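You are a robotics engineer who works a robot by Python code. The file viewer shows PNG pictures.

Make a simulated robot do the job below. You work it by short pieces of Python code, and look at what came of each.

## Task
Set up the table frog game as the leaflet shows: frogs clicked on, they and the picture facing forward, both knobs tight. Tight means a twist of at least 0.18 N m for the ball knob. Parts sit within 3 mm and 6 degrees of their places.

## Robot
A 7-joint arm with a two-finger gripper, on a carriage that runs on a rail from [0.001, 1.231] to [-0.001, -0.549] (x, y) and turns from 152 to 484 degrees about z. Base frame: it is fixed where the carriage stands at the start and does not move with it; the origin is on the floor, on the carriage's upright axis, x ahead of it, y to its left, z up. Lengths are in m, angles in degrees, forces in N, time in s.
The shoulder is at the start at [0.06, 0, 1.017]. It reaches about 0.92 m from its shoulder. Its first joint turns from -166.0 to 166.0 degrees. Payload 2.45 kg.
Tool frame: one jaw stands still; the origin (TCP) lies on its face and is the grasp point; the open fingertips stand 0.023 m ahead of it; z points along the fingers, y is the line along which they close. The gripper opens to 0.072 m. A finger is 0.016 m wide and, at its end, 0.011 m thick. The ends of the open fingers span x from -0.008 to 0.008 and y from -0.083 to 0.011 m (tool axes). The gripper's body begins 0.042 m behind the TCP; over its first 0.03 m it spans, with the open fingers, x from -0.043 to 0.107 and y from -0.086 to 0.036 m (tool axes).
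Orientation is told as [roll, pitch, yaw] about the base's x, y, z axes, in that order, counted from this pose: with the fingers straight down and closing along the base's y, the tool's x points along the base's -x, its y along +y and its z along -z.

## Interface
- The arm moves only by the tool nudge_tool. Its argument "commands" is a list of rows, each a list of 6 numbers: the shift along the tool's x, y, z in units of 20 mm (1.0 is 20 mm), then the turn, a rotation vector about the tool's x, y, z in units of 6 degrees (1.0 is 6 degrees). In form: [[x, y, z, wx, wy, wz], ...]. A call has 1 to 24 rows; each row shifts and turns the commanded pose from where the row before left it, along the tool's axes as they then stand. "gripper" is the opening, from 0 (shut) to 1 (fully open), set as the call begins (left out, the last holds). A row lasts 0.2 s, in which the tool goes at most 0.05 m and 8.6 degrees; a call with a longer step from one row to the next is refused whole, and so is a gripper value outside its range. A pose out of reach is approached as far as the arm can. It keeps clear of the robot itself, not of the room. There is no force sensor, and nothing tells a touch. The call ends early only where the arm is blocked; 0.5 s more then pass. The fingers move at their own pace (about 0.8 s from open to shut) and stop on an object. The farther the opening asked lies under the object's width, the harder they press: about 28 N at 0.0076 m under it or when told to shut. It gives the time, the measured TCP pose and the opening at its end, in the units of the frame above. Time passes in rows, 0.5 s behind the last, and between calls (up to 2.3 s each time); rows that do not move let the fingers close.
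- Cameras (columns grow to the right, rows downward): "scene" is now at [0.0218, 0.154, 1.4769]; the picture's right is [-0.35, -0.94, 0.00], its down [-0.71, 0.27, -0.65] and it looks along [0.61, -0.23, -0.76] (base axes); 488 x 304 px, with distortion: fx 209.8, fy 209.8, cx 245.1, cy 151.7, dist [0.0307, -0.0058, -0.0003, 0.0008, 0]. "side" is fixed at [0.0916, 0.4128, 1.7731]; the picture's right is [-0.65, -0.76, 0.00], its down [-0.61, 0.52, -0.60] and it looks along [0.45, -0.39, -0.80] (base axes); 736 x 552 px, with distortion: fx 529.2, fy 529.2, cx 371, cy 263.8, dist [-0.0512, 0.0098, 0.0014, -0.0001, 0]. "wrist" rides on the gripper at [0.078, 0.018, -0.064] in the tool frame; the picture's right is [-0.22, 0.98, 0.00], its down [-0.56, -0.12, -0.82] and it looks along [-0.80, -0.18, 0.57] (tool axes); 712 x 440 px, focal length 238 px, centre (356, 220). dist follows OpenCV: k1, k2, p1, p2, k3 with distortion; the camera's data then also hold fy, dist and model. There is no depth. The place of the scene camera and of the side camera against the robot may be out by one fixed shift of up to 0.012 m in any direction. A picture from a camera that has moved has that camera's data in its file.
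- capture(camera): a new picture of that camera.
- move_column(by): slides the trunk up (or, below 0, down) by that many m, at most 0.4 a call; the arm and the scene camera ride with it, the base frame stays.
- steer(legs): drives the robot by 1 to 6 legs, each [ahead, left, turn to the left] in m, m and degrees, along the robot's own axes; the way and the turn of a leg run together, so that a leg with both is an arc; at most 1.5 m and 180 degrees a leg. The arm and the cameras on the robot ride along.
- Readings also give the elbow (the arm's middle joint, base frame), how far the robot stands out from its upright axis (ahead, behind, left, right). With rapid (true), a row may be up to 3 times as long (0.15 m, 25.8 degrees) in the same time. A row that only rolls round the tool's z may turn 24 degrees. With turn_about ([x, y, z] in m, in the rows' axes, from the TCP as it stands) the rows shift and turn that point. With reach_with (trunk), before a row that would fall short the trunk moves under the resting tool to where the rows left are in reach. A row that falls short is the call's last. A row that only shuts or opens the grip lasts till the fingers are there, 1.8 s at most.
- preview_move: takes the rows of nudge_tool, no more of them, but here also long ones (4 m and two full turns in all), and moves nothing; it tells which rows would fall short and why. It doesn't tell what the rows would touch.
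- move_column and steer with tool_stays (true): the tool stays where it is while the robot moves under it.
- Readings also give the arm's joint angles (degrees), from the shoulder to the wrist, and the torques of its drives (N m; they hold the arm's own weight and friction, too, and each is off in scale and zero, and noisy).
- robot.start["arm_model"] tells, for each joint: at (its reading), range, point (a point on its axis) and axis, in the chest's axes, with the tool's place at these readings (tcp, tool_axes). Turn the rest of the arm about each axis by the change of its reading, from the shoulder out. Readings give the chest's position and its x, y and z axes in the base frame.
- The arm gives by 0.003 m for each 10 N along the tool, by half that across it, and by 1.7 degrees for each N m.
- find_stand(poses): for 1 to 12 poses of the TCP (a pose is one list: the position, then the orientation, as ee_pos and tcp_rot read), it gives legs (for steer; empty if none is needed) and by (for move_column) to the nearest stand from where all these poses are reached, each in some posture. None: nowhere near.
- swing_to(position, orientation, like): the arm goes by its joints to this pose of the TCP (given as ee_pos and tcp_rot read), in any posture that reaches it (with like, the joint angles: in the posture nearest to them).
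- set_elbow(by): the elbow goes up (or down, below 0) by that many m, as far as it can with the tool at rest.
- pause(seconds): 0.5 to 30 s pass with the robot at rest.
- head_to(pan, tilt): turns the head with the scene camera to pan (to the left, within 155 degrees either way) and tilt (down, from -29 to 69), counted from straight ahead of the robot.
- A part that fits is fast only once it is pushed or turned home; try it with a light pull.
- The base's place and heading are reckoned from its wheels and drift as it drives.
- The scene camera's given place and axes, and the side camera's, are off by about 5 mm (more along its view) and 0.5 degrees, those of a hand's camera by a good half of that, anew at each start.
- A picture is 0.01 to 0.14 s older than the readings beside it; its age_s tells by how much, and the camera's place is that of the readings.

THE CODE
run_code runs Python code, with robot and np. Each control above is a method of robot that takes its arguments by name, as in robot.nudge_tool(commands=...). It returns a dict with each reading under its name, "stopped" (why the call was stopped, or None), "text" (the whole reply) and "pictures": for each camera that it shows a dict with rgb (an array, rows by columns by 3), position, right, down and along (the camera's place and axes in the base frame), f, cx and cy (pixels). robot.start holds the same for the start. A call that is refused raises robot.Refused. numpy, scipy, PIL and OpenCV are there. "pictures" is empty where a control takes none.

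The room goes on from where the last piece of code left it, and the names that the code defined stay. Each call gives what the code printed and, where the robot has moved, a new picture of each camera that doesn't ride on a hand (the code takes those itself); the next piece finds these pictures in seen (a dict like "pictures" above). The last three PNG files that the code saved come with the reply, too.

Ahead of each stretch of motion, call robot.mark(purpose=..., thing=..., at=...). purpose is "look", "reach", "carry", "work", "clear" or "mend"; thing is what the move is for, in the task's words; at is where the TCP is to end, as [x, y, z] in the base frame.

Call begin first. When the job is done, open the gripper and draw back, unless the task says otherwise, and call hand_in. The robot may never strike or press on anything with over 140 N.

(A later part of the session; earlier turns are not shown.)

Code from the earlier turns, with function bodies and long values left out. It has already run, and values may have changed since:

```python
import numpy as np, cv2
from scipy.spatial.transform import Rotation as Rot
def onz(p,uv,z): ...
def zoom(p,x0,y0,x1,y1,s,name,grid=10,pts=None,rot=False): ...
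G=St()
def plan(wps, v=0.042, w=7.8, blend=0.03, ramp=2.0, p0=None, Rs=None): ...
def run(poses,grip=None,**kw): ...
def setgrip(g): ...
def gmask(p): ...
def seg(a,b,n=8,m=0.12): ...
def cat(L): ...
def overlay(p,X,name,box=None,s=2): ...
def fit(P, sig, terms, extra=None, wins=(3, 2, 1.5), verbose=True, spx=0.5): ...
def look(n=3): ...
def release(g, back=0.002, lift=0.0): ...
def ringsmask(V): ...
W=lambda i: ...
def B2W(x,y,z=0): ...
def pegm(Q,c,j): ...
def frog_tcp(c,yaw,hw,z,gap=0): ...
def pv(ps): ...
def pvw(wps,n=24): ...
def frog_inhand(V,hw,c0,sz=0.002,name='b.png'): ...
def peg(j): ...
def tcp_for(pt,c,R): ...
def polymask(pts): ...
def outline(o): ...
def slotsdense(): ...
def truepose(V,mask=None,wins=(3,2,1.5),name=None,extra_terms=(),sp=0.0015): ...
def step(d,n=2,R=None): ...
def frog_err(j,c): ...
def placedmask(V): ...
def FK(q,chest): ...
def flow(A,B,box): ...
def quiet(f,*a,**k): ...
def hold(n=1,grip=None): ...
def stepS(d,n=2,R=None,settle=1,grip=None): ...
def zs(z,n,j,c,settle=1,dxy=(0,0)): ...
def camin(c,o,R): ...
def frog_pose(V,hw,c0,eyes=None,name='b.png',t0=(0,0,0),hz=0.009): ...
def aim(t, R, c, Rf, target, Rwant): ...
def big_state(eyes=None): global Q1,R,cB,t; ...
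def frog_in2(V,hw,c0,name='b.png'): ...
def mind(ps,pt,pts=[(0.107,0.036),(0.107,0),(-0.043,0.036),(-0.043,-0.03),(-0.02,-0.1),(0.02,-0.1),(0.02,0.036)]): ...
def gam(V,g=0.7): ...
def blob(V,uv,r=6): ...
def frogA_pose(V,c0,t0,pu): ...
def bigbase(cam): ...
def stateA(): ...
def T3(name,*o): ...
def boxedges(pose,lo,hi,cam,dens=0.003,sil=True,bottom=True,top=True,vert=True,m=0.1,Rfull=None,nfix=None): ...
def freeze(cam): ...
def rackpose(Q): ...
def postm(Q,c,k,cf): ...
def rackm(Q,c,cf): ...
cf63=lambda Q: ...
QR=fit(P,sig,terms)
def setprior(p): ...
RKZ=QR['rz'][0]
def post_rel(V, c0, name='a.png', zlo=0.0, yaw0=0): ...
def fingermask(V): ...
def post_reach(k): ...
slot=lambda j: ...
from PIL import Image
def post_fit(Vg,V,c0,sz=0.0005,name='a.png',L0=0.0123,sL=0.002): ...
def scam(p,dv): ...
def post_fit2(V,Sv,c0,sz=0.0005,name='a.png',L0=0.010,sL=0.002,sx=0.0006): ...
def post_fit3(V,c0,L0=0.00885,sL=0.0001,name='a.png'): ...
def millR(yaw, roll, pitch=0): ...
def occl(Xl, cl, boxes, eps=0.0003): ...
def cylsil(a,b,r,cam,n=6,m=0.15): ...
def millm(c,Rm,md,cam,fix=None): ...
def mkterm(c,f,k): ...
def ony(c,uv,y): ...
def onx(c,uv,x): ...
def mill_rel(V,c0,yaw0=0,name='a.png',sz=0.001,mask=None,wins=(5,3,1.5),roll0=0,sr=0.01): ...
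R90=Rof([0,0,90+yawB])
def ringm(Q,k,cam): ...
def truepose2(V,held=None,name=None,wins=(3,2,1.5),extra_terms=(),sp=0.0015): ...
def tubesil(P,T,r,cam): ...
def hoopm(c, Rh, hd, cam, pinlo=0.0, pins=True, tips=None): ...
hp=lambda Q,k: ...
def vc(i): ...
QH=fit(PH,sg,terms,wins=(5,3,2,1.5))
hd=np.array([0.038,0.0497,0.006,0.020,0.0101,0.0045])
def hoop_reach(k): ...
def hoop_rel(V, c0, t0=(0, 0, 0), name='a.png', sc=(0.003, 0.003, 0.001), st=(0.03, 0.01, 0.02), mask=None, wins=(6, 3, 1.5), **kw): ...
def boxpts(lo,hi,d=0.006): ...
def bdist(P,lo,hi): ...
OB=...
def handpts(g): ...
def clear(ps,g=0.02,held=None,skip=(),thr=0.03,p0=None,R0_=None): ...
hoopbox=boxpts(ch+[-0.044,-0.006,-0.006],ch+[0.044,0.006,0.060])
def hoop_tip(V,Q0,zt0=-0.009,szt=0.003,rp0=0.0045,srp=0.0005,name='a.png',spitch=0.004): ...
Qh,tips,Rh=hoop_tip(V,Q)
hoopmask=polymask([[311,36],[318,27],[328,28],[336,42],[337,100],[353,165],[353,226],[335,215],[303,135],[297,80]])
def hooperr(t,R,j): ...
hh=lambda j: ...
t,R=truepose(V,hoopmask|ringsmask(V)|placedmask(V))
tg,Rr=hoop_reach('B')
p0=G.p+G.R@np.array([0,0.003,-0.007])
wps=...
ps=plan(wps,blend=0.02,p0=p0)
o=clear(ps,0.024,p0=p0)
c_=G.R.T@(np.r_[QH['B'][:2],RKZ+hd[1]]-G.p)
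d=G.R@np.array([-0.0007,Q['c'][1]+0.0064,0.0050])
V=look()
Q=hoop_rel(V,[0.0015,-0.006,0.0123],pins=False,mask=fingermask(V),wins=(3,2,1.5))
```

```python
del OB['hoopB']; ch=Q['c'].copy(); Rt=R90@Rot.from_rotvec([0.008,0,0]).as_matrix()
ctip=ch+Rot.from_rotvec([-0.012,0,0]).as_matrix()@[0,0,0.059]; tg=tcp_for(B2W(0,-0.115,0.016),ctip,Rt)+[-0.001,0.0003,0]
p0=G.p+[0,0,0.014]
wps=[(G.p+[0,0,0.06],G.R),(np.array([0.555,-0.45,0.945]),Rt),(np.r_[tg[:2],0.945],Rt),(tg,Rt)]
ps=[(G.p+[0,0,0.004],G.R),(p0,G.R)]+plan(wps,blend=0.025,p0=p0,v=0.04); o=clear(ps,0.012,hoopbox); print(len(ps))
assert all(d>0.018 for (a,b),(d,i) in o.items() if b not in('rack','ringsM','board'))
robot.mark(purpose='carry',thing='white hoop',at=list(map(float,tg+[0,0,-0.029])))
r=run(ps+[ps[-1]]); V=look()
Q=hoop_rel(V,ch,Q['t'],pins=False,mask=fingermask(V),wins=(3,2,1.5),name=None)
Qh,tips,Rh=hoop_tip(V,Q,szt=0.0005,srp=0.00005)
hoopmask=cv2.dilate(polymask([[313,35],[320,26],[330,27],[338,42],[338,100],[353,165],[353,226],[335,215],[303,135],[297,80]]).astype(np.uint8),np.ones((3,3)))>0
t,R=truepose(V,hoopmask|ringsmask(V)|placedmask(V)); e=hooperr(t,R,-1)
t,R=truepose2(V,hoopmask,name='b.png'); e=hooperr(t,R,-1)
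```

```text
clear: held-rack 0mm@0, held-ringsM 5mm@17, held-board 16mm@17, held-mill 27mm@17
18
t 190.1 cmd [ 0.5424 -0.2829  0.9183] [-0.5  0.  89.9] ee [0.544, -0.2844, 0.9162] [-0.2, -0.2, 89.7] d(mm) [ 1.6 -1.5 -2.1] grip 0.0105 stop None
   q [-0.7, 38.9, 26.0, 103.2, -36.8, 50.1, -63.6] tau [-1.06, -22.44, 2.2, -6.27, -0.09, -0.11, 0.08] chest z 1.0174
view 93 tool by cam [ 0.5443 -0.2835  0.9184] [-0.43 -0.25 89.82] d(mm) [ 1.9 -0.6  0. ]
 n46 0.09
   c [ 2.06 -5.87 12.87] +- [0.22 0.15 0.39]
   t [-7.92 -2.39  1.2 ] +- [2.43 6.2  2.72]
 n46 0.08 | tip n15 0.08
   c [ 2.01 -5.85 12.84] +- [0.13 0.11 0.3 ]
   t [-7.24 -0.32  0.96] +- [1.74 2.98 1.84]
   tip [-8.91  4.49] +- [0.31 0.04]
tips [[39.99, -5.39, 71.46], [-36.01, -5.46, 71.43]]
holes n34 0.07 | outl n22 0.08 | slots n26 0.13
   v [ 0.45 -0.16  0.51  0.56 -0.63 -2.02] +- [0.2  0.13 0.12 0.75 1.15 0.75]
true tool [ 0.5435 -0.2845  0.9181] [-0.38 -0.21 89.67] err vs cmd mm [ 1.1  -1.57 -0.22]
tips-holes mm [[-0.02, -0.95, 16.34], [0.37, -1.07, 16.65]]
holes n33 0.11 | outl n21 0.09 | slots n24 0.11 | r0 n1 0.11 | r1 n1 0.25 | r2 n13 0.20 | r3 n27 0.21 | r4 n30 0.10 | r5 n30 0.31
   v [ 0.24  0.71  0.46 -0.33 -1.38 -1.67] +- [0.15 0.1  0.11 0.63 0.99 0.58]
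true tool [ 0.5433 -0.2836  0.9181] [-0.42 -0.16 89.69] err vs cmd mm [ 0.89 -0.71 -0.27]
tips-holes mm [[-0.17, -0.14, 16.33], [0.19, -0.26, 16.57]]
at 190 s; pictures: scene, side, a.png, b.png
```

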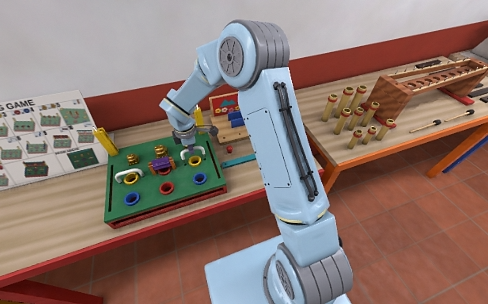

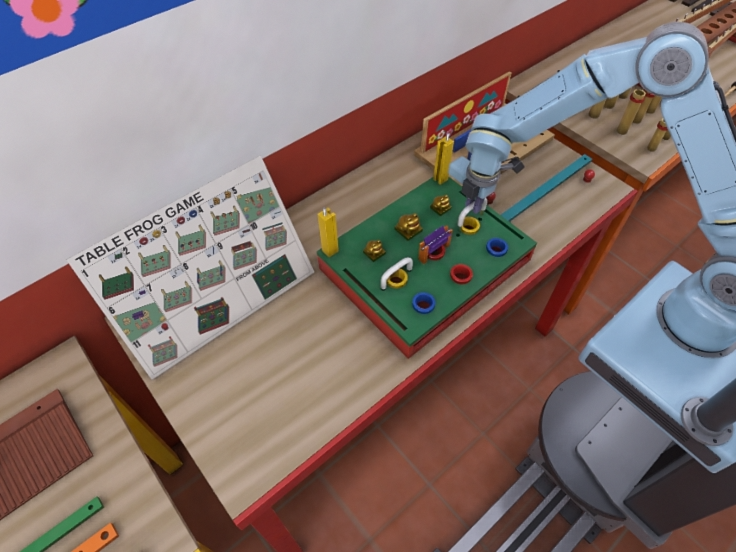

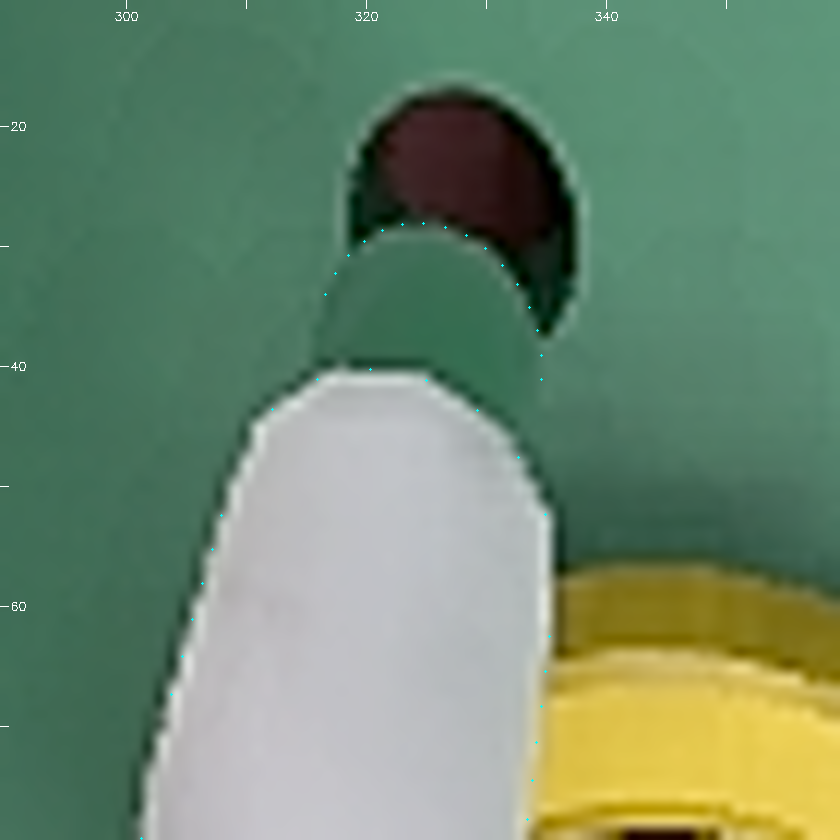

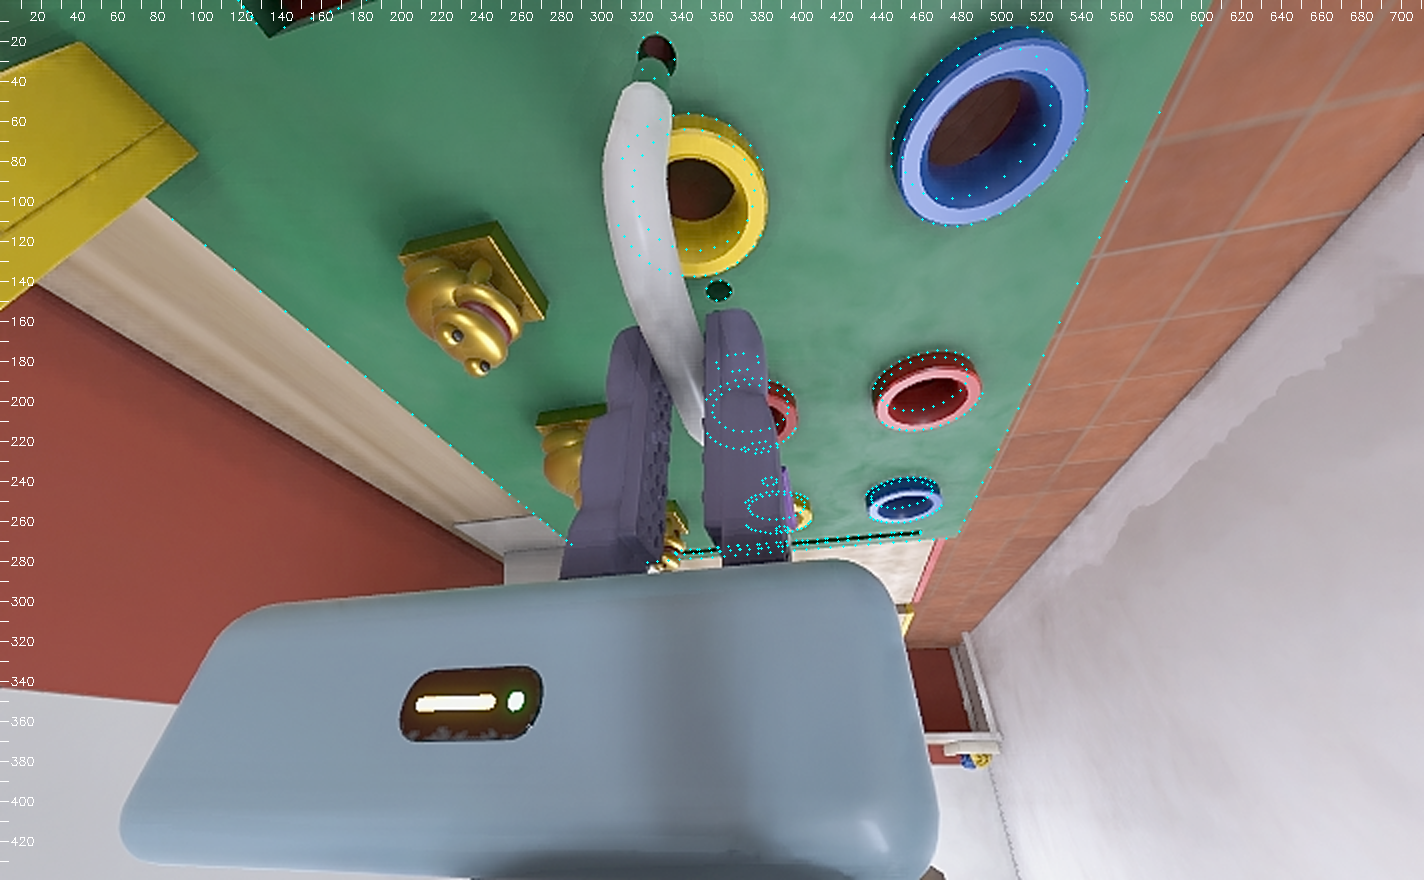

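```python
Rn=Rot.from_euler('z',0.12,degrees=True).as_matrix()@G.R
r=stepS([-0.0001,0.0008,-0.015],3,Rn,settle=0); V=look()
t,R=truepose(V,hoopmask|ringsmask(V)|placedmask(V)); e=hooperr(t,R,-1)
t,R=truepose2(V,hoopmask); e=hooperr(t,R,-1)
zoom(gam(V),290,5,360,75,12,'a.png')
```

```text
t 191.2 cmd [ 0.5423 -0.2821  0.9033] [-0.5  0.  90. ] ee [0.5434, -0.2811, 0.9037] [-0.2, -0.2, 89.7] d(mm) [1.1 1.  0.4] grip 0.0105 stop None
   q [-1.4, 40.2, 25.3, 103.7, -37.2, 48.0, -62.1] tau [-0.93, -22.53, 2.29, -6.04, -0.04, -0.14, 0.17] chest z 1.0174
view 94 tool by cam [ 0.5428 -0.2811  0.9047] [-0.36 -0.18 89.76] d(mm) [0.5 1.1 1.3]
holes n25 0.08 | outl n18 0.08 | slots n20 0.07
   v [ 0.29 -0.96 -0.23  0.14 -1.61 -2.08] +- [0.26 0.12 0.11 0.78 1.38 0.81]
true tool [ 0.5426 -0.2831  0.9037] [-0.41 -0.16 89.67] err vs cmd mm [ 0.28 -0.93  0.37]
tips-holes mm [[-0.91, 0.43, 1.97], [-0.53, 0.31, 2.21]]
holes n27 0.07 | outl n18 0.09 | slots n20 0.08 | r0 n1 0.14 | r1 n1 0.17 | r2 n13 0.29 | r3 n28 0.26 | r4 n27 0.21 | r5 n30 0.28
   v [ 0.1   0.11 -0.32 -0.72 -2.39 -1.08] +- [0.14 0.09 0.08 0.61 0.94 0.55]
true tool [ 0.5424 -0.282   0.9036] [-0.45 -0.11 89.73] err vs cmd mm [0.09 0.14 0.27]
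tips-holes mm [[-1.01, 1.44, 1.91], [-0.7, 1.32, 2.09]]
at 191 s; pictures: scene, side, a.png
```

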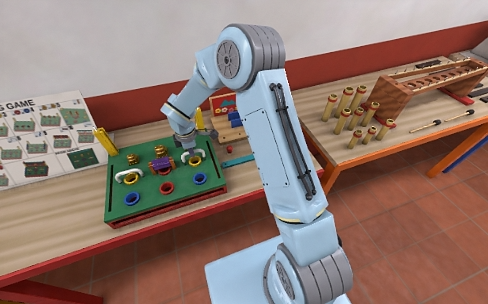

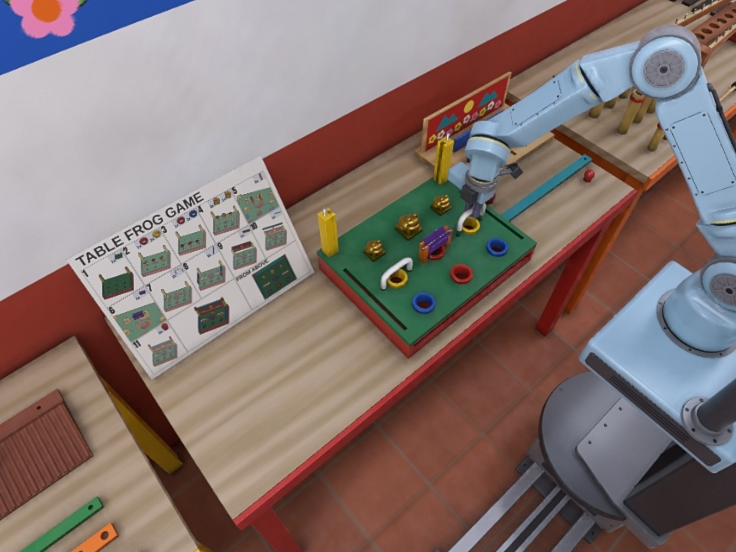

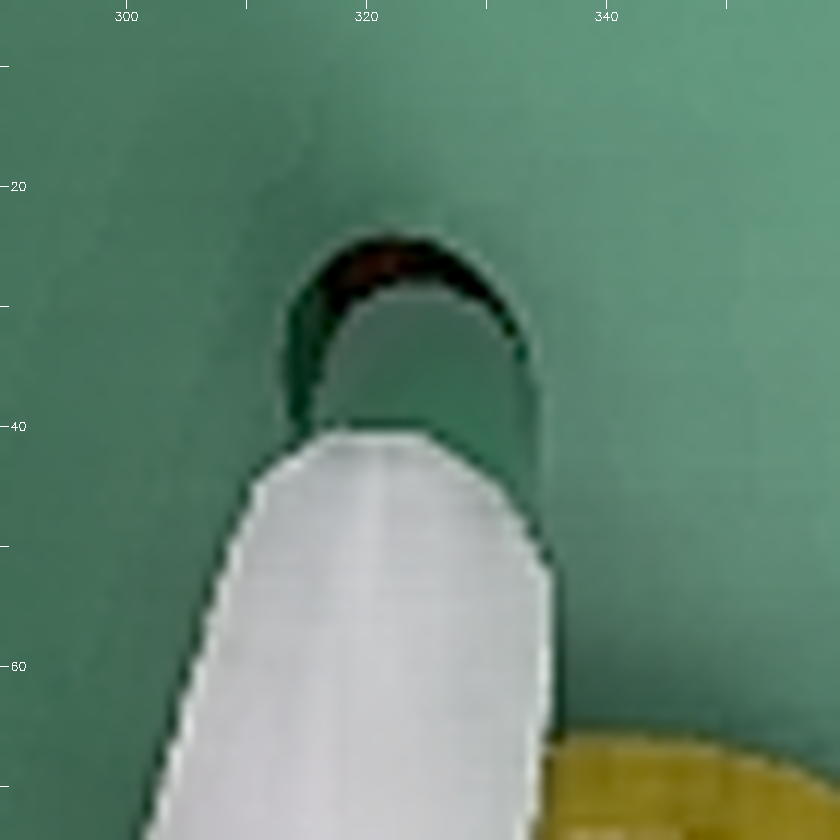

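```python
Rn=Rot.from_euler('z',0.08,degrees=True).as_matrix()@G.R
r=stepS([0.0006,-0.0003,-0.0013],1,Rn,settle=0); V=look()
hm2=polymask([[315,37],[321,27.5],[329,28],[336,42],[338,100],[353,165],[353,226],[335,215],[303,135],[297,80]])
t,R=truepose(V,hm2|ringsmask(V)|placedmask(V)); e=hooperr(t,R,-1)
zoom(gam(V),290,5,360,75,12,'a.png')
```

```text
t 191.7 cmd [ 0.5429 -0.2824  0.902 ] [-0.5  0.  90.1] ee [0.544, -0.2825, 0.9027] [-0.2, -0.3, 90.1] d(mm) [ 1.1 -0.1  0.7] grip 0.0105 stop None
   q [-1.4, 40.4, 25.3, 103.6, -37.3, 47.9, -62.4] tau [-0.34, -21.7, 2.61, -6.16, -0.12, -0.18, 0.05] chest z 1.0174
view 95 tool by cam [ 0.5431 -0.2818  0.903 ] [-0.47 -0.22 90.25] d(mm) [0.1 0.6 1. ]
holes n27 0.11 | outl n18 0.10 | slots n18 0.20
   v [ 1.   -0.36 -0.48 -0.57 -0.49 -1.75] +- [0.2  0.11 0.11 0.84 1.17 0.82]
true tool [ 0.5438 -0.2833  0.9021] [-0.39 -0.18 90.06] err vs cmd mm [ 0.86 -0.86  0.1 ]
tips-holes mm [[0.52, 0.25, 0.39], [0.39, 0.14, 0.65]]
at 192 s; pictures: scene, side, a.png
```

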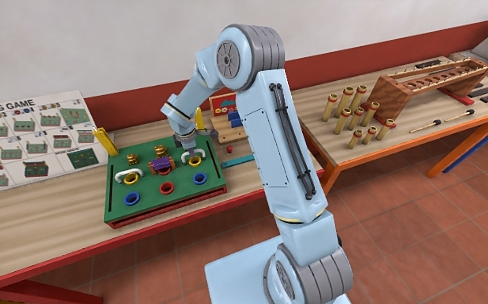

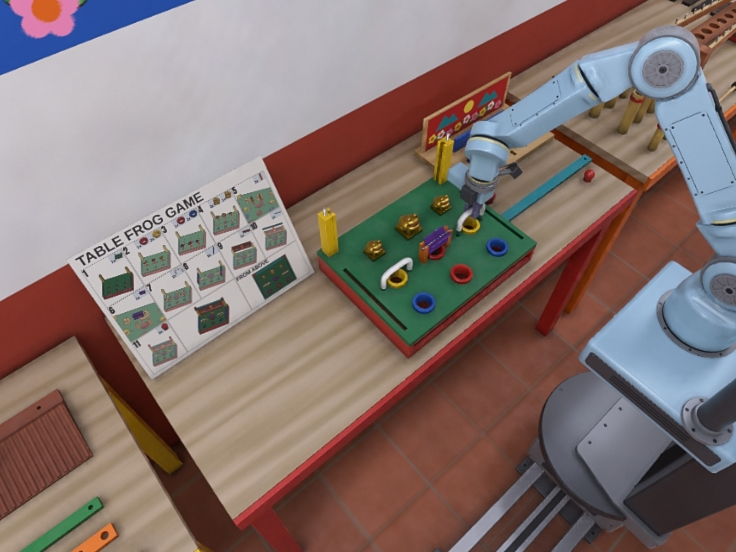

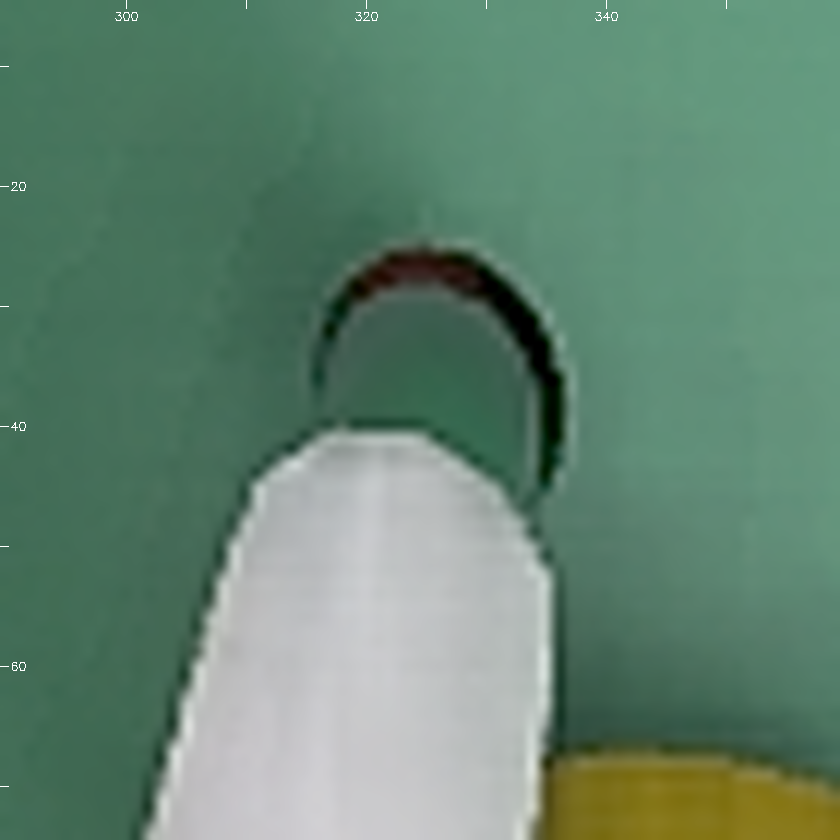

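```python
robot.mark(purpose='work',thing='white hoop',at=list(map(float,G.p+[0,0,-0.0145])))
p=G.p.copy(); r=run([(p+[-0.0001,-0.00015,-0.0012],G.R),(p+[-0.0002,-0.0002,-0.0035],G.R)]); V=look()
t,R=truepose(V,hoopmask|ringsmask(V)|placedmask(V)); e=hooperr(t,R,-1)
Q=hoop_rel(V,Qh['c'],Qh['t'],pins=False,mask=fingermask(V),wins=(3,1.5),name=None)
if e[:,2].mean()<-0.0018 and np.abs(Q['c']-Qh['c']).max()<0.0007 and np.abs(Q['t']-Qh['t']).max()<0.015:
    r=stepS([0,0,-0.0157-e[:,2].mean()],3,settle=0); V=look()
    t,R=truepose(V,hoopmask|ringsmask(V)|placedmask(V)); e=hooperr(t,R,-1)
    Q=hoop_rel(V,Qh['c'],Qh['t'],pins=False,mask=fingermask(V),wins=(3,1.5),name=None)
zoom(gam(V),290,5,360,75,12,'a.png')
```

```text
t 192.3 cmd [ 0.5427 -0.2826  0.8985] [-0.5  0.  90.1] ee [0.544, -0.2831, 0.9] [-0.3, -0.2, 90.3] d(mm) [ 1.3 -0.5  1.5] grip 0.0105 stop None
   q [-1.4, 40.7, 25.2, 103.7, -37.4, 47.5, -62.2] tau [-0.9, -22.03, 2.31, -5.85, -0.1, -0.19, 0.12] chest z 1.0174
view 96 tool by cam [ 0.5434 -0.2808  0.8998] [-0.34 -0.21 90.3 ] d(mm) [0.6 1.8 1.3]
holes n24 0.07 | outl n18 0.03 | slots n20 0.09
   v [ 0.71 -0.53 -0.21  0.01 -1.05 -1.51] +- [0.25 0.12 0.11 0.79 1.34 0.83]
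true tool [ 0.5436 -0.2834  0.8993] [-0.41 -0.16 90.17] err vs cmd mm [ 0.82 -0.75  0.74]
tips-holes mm [[0.38, 0.16, -2.46], [0.1, 0.04, -2.21]]
 n45 0.08
   c [ 2.17 -5.85 12.79] +- [0.21 0.15 0.38]
   t [-7.16 -5.52  0.96] +- [2.35 6.04 2.67]
t 193.0 cmd [ 0.5427 -0.2826  0.8852] [-0.5  0.  90.1] ee [0.5434, -0.2825, 0.8887] [-0.6, -0.1, 90.1] d(mm) [0.7 0.1 3.5] grip 0.0105 stop None
   q [-2.0, 41.7, 24.5, 104.1, -37.7, 45.7, -60.9] tau [-0.88, -18.25, 1.32, -4.42, -0.2, -0.18, 0.09] chest z 1.0176
view 97 tool by cam [ 0.5423 -0.2808  0.8894] [-0.58 -0.2  90.26] d(mm) [-0.4  1.8  4.2]
holes n24 0.06 | outl n15 0.05 | slots n20 0.08
   v [ 0.73 -0.21  0.31  0.44  0.93 -0.76] +- [0.25 0.09 0.1  0.85 1.34 0.86]
true tool [ 0.543  -0.2829  0.8882] [-0.51 -0.15 90.12] err vs cmd mm [ 0.25 -0.23  3.01]
tips-holes mm [[-0.09, 0.65, -13.53], [-0.31, 0.54, -13.31]]
 n46 0.10
   c [ 2.18 -5.85 12.68] +- [0.21 0.15 0.39]
   t [-9.93 -0.32  0.25] +- [2.48 6.08 2.72]
at 193 s; pictures: scene, side, a.png
```

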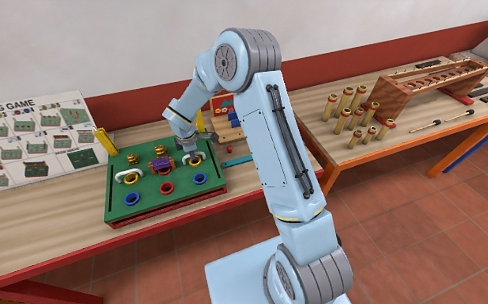

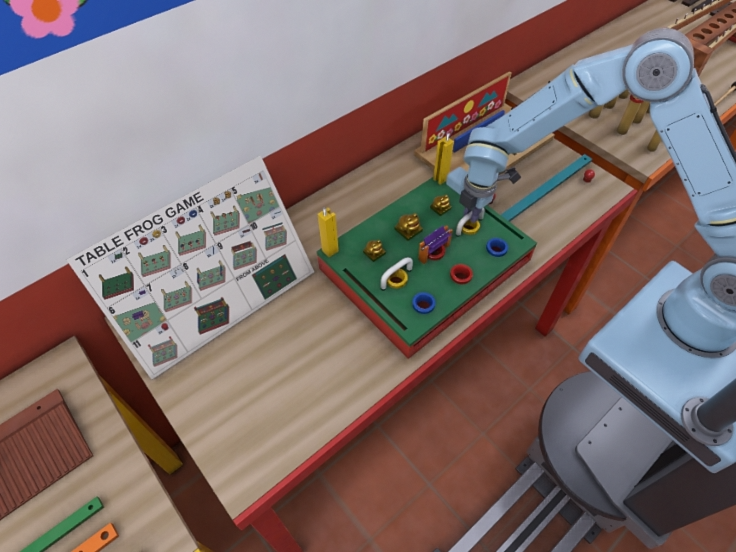

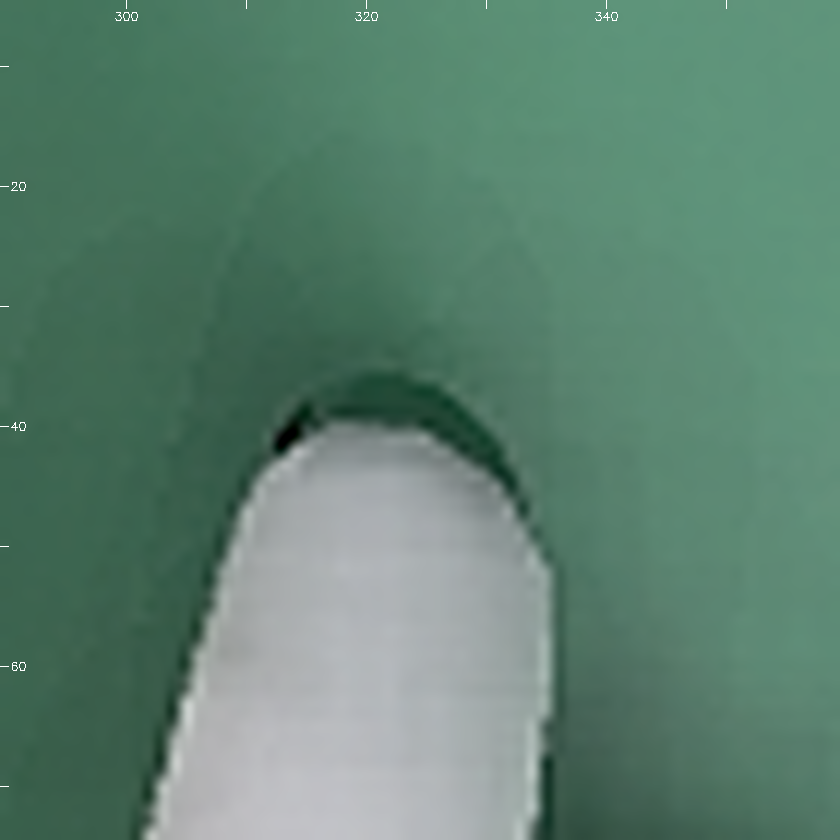

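```python
G.boxes.append((0,-0.115,0.007,0.045,0,0.052)); OB['hoopR']=([0.543,-0.33,0.83],[0.556,-0.24,0.882])
c83=W(83); c91=W(91)
print('w1 +y end',onz(c83,(246,114.5),RKZ), onz(c83,(222,165.5),0.8225), onz(c83,(210,167.5),0.8225))
print('w2 +y end',onz(c83,(167.5,133),RKZ), onz(c83,(129,184),0.8225), onz(c83,(118,186),0.8225))
print('w1 -y end',onz(c91,(273.5,154.5),RKZ),onz(c91,(263,156),RKZ), onz(c91,(258.5,205),0.8225))
print('w2 -y end',onz(c91,(205,167.5),RKZ),onz(c91,(195,169.5),RKZ), onz(c91,(181,216),0.8225))
print('pic',onz(c83,(174,203),RKZ),onz(c83,(182.5,208),RKZ),onz(c91,(24,89.5),RKZ),onz(c91,(48.5,108),RKZ))
ims=[zoom(gam(G.views[91]),0,60,140,200,5,'a.png'),zoom(gam(G.views[83]),70,170,210,310,5,'a.png'),zoom(gam(G.views[91]),0,290,140,430,5,'a.png'),zoom(gam(G.views[63]),360,160,500,300,5,'a.png')]
Image.fromarray(np.vstack([np.hstack(ims[:2]),np.hstack(ims[2:])])).save('a.png')
Image.fromarray(gam(G.views[72])).resize((1424,880),Image.LANCZOS).save('b.png')
```

```text
w1 +y end [ 0.73483801 -0.49085254  0.7784528 ] [ 0.73524303 -0.49100211  0.8225    ] [ 0.74188175 -0.49128435  0.8225    ]
w2 +y end [ 0.79103549 -0.49150799  0.7784528 ] [ 0.79217964 -0.49153633  0.8225    ] [ 0.79943323 -0.49172082  0.8225    ]
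w1 -y end [ 0.73129817 -0.691375    0.7784528 ] [ 0.7391454  -0.69192533  0.7784528 ] [ 0.73226469 -0.69041729  0.8225    ]
w2 -y end [ 0.78666652 -0.69244828  0.7784528 ] [ 0.79537461 -0.69252943  0.7784528 ] [ 0.78631216 -0.69210589  0.8225    ]
pic [ 0.84672686 -0.43196152  0.7784528 ] [ 0.84534609 -0.42417678  0.7784528 ] [ 0.84038048 -0.76372248  0.7784528 ] [ 0.84074523 -0.75297865  0.7784528 ]
at 193 s; pictures: a.png, b.png
```

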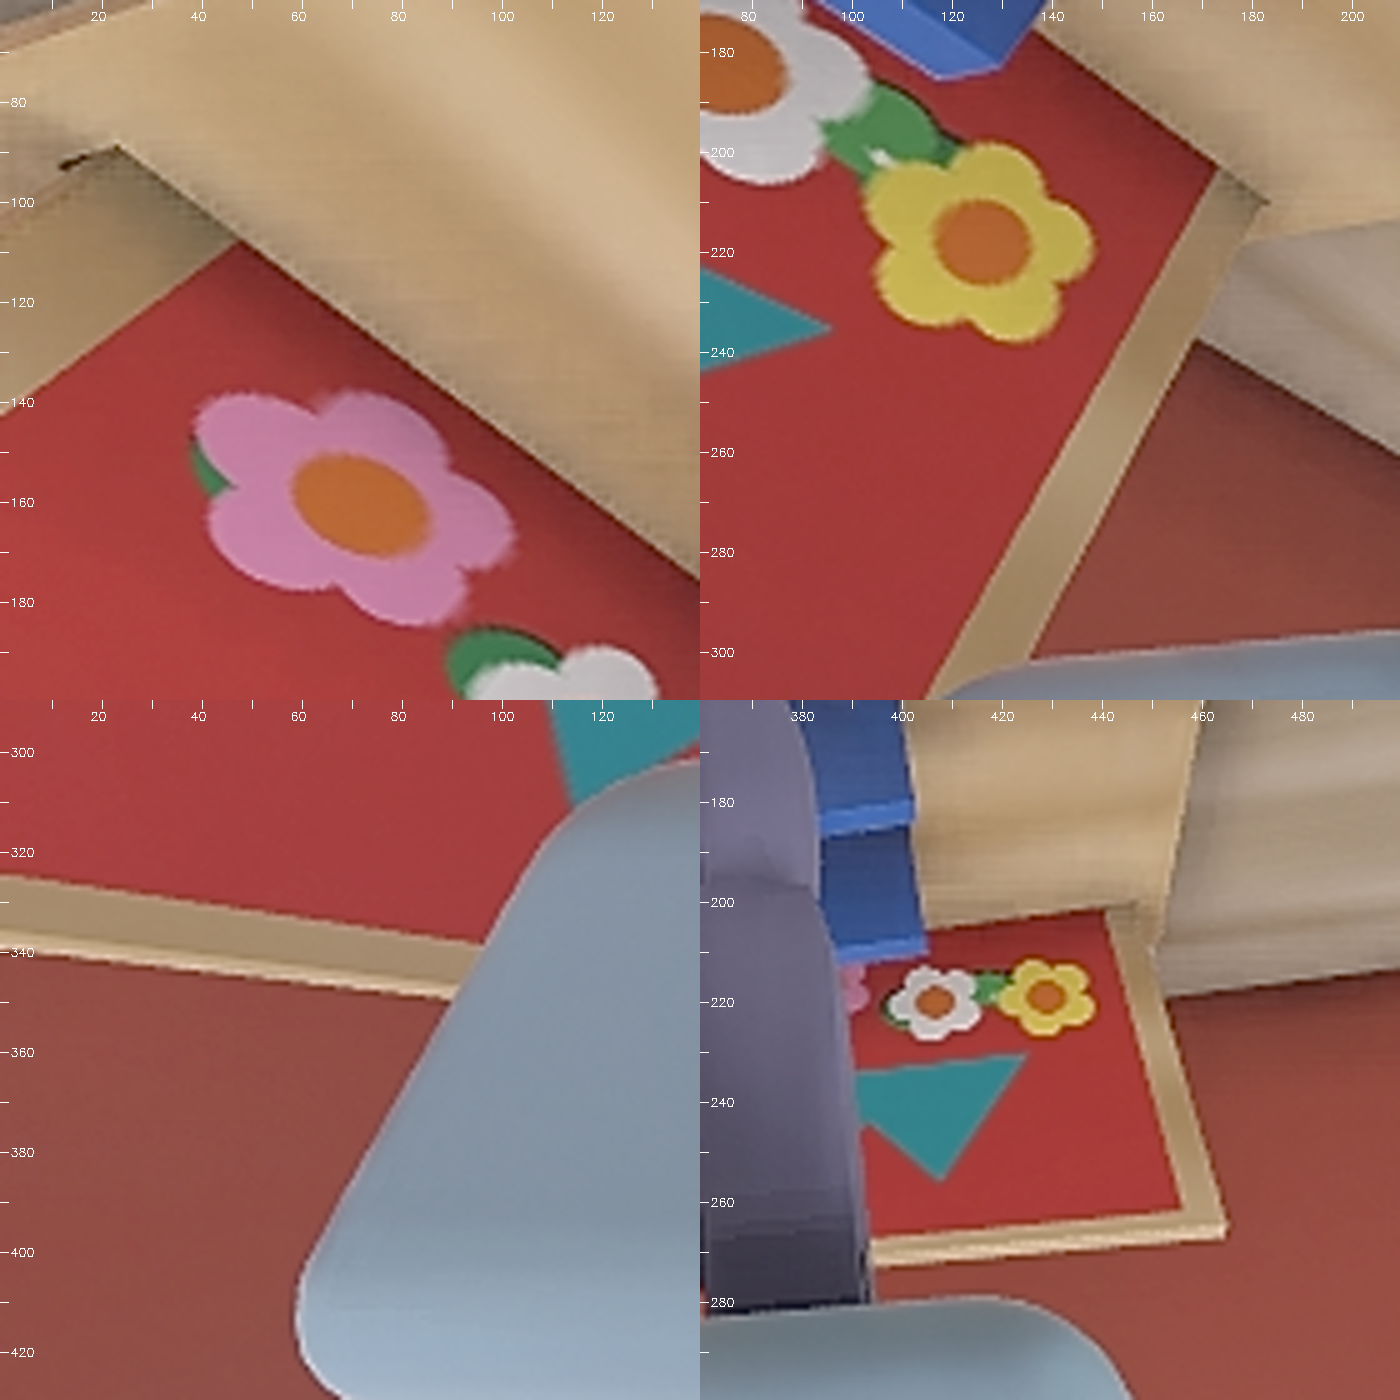

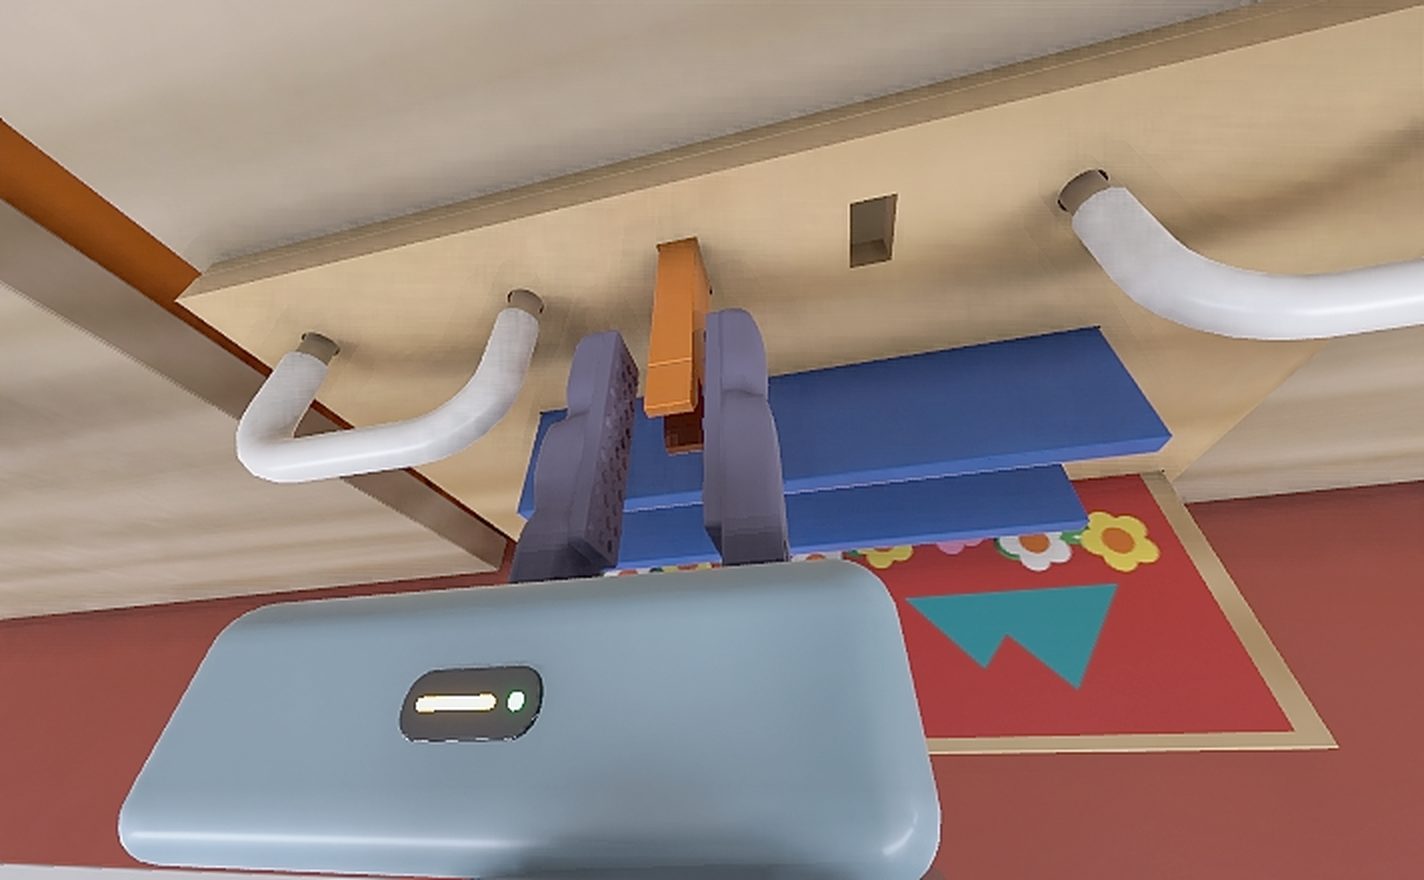

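```python
def slabR(v): return Rot.from_euler('z',v[2]).as_matrix()@Rot.from_euler('y',v[3]).as_matrix()
def slabm(v,d,cam,nfix=(3,24,8),z0=RKZ,zlo=0.0):
    return boxedges(np.r_[v[:2],z0,0],[-d[0],-d[1],zlo],[d[0],d[1],d[2]],cam,nfix=nfix,Rfull=slabR(v),m=0.04)
def redm(v,d,rd,z0=RKZ):
    X,T=cat([seg([-d[0],-rd[0],0.002],[-d[0],-rd[0],rd[1]],10,0.05),seg([-d[0],rd[0],0.002],[-d[0],rd[0],rd[1]],10,0.05),seg([-d[0],-rd[0],rd[1]],[-d[0],rd[0],rd[1]],24,0.02)]); R_=slabR(v); return X@R_.T+np.r_[v[:2],z0],T@R_.T
PW={'w1':[0.7370,-0.5915,-0.015,0],'w2':[0.7928,-0.592,-0.02,0],'wd':[0.004,0.100,0.044],'pc':[0.8465,-0.594,-0.015,0],'pd':[0.003,0.170,0.1125],'red':[0.160,0.1045]}
VS=[63,66,74,64,72,83,91]
for i in VS: PW['v%d'%i]=np.zeros(6)
PW['v64']=QH['v64']; PW['v72']=QH['v72']
for k in('rk','rz','rd'): PW[k]=QR[k]
def occw(X,cam,names):
    vis=np.ones(len(X),bool)
    for k in names:
        v=PW[k]; d=PW['pd' if k=='pc' else 'wd']; R_=slabR(v); o=np.r_[v[:2],RKZ]
        vis&=occl((X-o)@R_,(cam['position']-o)@R_,[([-d[0],-d[1],0],[d[0],d[1],d[2]])],eps=-0.0012)
    return vis
terms=[]
for i in VS:
    cf=vc(i); c=cf(PW); m=gmask(G.views[i])|(placedmask(G.views[i]) if i in(66,74) else False)
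    for k in('w1','w2','pc'):
        dk='pd' if k=='pc' else 'wd'; X=slabm(PW[k],PW[dk],c)[0]; f=occw(X,c,[n for n in('w1','w2','pc') if n!=k])
        if i in(66,74): f&=X[:,1]<-0.5
        terms.append((cf,(lambda k,dk,c,f:lambda Q,cc:tuple(a[f] for a in slabm(Q[k],Q[dk],c)))(k,dk,c,f),dict(mask=m,name='%d%s'%(i,k),**({'chan':[-1,0,1]} if k!='pc' and i in (83,91) else {}))))
    if i not in(66,74):
        terms.append((cf,lambda Q,c:redm(Q['pc'],Q['pd'],Q['red']),dict(mask=m,name='%dred'%i,chan=[0,1,0])))
        terms.append((cf,lambda Q,c:rackm(Q,c,c),dict(mask=m,name='rack%d'%i)))
for i,k in((64,'A'),(72,'B'),(83,'A'),(91,'B')): terms.append((vc(i),(lambda k,i:lambda Q,c:hoopm(*hp(QH,k),QH['hd'],vc(i)(PW),pins=False))(k,i),dict(mask=gmask(G.views[i]),chan=[-0.3,0,1],name='%d%s'%(i,k))))
sg={'w1':(PW['w1'],[.002,.002,.02,.03]),'w2':(PW['w2'],[.002,.002,.02,.03]),'pc':(PW['pc'],[.003,.003,.02,.03]),'wd':(PW['wd'],[.0005,.001,.002]),'pd':(PW['pd'],[.001,.002,.002]),'red':(PW['red'],.003)}
for i in(64,72,83,91): sg['v%d'%i]=(0,[.001]*3+[.002]*3)
QW=fit(PW,sg,terms,wins=(4,3,2,1.5))
for nm,ii in(('a.png',63),('b.png',72),('c.png',91)):
    overlay(vc(ii)(QW),np.vstack([t[1](QW,t[0](QW))[0] for t in terms if str(ii) in t[2]['name']]),nm)
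```

```text
Traceback (most recent call last):
  File "code12", line 19, in f
    Q=unp(v); r=np.concatenate([e/spx*t[2].get('w',1) for e,t in zip(er(Q),terms)])
                                                                     ~~^^^
  File "code12", line 17, in er
    return [((fproj(cf(Q),mf(Q,cf(Q))[0][i])-m)*n).sum(1) if len(i) else np.zeros(0) for (cf,mf,o),(i,m,n) in zip(terms,M)]
                          ~~^^^^^^^^^
  File "code129", line 23, in <lambda>
    terms.append((cf,(lambda k,dk,c,f:lambda Q,cc:tuple(a[f] for a in slabm(Q[k],Q[dk],c)))(k,dk,c,f),dict(mask=m,name='%d%s'%(i,k),**({'chan':[-1,0,1]} if k!='pc' and i in (83,91) else {}))))
                                                  ~~~~~^^^^^^^^^^^^^^^^^^^^^^^^^^^^^^^^^^^
  File "code129", line 23, in <genexpr>
    terms.append((cf,(lambda k,dk,c,f:lambda Q,cc:tuple(a[f] for a in slabm(Q[k],Q[dk],c)))(k,dk,c,f),dict(mask=m,name='%d%s'%(i,k),**({'chan':[-1,0,1]} if k!='pc' and i in (83,91) else {}))))
                                                        ~^^^
IndexError: boolean index did not match indexed array along axis 0; size of axis is 64 but size of corresponding boolean axis is 70
at 193 s; pictures: none, as the robot has not moved
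```

```python
def boxspec(lo,hi,cl,sil=True):
    lo=np.array(lo); hi=np.array(hi); vis=lambda ax,s:(cl[ax]>hi[ax]) if s else (cl[ax]<lo[ax]); S=[]
    for ax in range(3):
        a1,a2=[a for a in range(3) if a!=ax]
        for s1 in(0,1):
            for s2 in(0,1):
                v1,v2=vis(a1,s1),vis(a2,s2)
                if (v1 or v2) and not(sil and v1 and v2): S.append((ax,a1,s1,a2,s2))
    return S
def boxfrom(S,lo,hi,n):
    B=[np.array(lo,float),np.array(hi,float)]; L=[]
    for ax,a1,s1,a2,s2 in S:
        p=np.zeros(3); p[a1]=B[s1][a1]; p[a2]=B[s2][a2]; q=p.copy(); p[ax]=B[0][ax]; q[ax]=B[1][ax]; L.append(seg(p,q,n[ax],0.25 if n[ax]<6 else 0.04))
    return cat(L)
def slabf(v0,d0,cam,n=(3,24,8),sil=True):
    S=boxspec([-d0[0],-d0[1],0],d0,slabR(v0).T@(cam['position']-np.r_[v0[:2],RKZ]),sil)
    def f(v,d):
        X,T=boxfrom(S,[-d[0],-d[1],0],d,n); R_=slabR(v); return X@R_.T+np.r_[v[:2],RKZ],T@R_.T
    return f
terms=[]
for i in VS:
    cf=vc(i); c=cf(PW); m=gmask(G.views[i])|(placedmask(G.views[i]) if i in(66,74) else False)
    for k in('w1','w2','pc'):
        dk='pd' if k=='pc' else 'wd'; sf=slabf(PW[k],PW[dk],c); X=sf(PW[k],PW[dk])[0]; f=occw(X,c,[n for n in('w1','w2','pc') if n!=k])
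        if i in(66,74): f&=X[:,1]<-0.5
        terms.append((cf,(lambda k,dk,sf,f:lambda Q,cc:tuple(a[f] for a in sf(Q[k],Q[dk])))(k,dk,sf,f),dict(mask=m,name='%d%s'%(i,k))))
    if i not in(66,74):
        terms.append((cf,lambda Q,c:redm(Q['pc'],Q['pd'],Q['red']),dict(mask=m,name='%dred'%i,chan=[0,1,0])))
        terms.append((cf,lambda Q,c:rackm(Q,c,c),dict(mask=m,name='rack%d'%i)))
for i,k in((64,'A'),(72,'B'),(83,'A'),(91,'B')): terms.append((vc(i),(lambda XT:lambda Q,c:XT)(hoopm(*hp(QH,k),QH['hd'],vc(i)(PW),pins=False)),dict(mask=gmask(G.views[i]),chan=[-0.3,0,1],name='%d%s'%(i,k))))
QW=fit(PW,sg,terms,wins=(4,3,2,1.5))
for nm,ii in(('a.png',63),('b.png',72),('c.png',91)):
    overlay(vc(ii)(QW),np.vstack([t[1](QW,t[0](QW))[0] for t in terms if str(ii) in t[2]['name']]),nm)
```

```text
63w1 n38 0.15 | 63w2 n25 0.17 | 63pc n31 0.10 | 63red n25 0.15 | rack63 n49 0.11 | 66w1 n49 0.15 | 66w2 n29 0.14 | 66pc n4 0.07 | 74w1 n51 0.11 | 74w2 n27 0.28 | 74pc n12 0.21 | 64w1 n39 0.21 | 64w2 n10 0.12 | 64pc n22 0.06 | 64red n17 0.08 | rack64 n47 0.11 | 72w1 n39 0.12 | 72w2 n15 0.20 | 72pc n22 0.12 | 72red n19 0.12 | rack72 n38 0.12 | 83w1 n22 0.25 | 83w2 n23 0.17 | 83pc n10 0.08 | 83red n11 0.08 | rack83 n14 0.31 | 91w1 n32 0.09 | 91w2 n29 0.23 | 91pc n14 0.23 | 91red n5 0.10 | rack91 n23 0.20 | 64A n77 0.11 | 72B n81 0.16 | 83A n55 0.22 | 91B n53 0.23
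   w1 [ 736.9  -593.48  -12.72    5.39] +- [0.12 0.09 0.83 4.21]
   w2 [ 792.27 -594.04  -13.25    4.74] +- [0.18 0.1  1.27 6.05]
   pc [ 847.91 -594.75  -15.55   -7.  ] +- [0.34 0.11 1.09 2.91]
   wd [  3.96 100.28  44.84] +- [0.09 0.08 0.1 ]
   pd [  4.16 170.78 114.26] +- [0.3  0.14 0.11]
   red [160.66 109.14] +- [0.12 0.11]
   v64 [ 1.07 -0.54 -0.68 -0.84  0.76  0.03] +- [0.05 0.06 0.06 0.46 0.67 0.37]
   v72 [ 0.61 -0.66 -0.84  0.83  0.48  0.06] +- [0.05 0.11 0.07 0.65 1.01 0.47]
   v83 [-0.12 -0.98 -0.42 -2.25 -0.76  0.3 ] +- [0.06 0.1  0.16 1.21 0.96 0.66]
   v91 [ 0.03 -2.01  0.2  -0.64 -1.53  1.29] +- [0.06 0.1  0.19 1.41 0.98 0.63]
at 193 s; pictures: a.png, b.png, c.png
```

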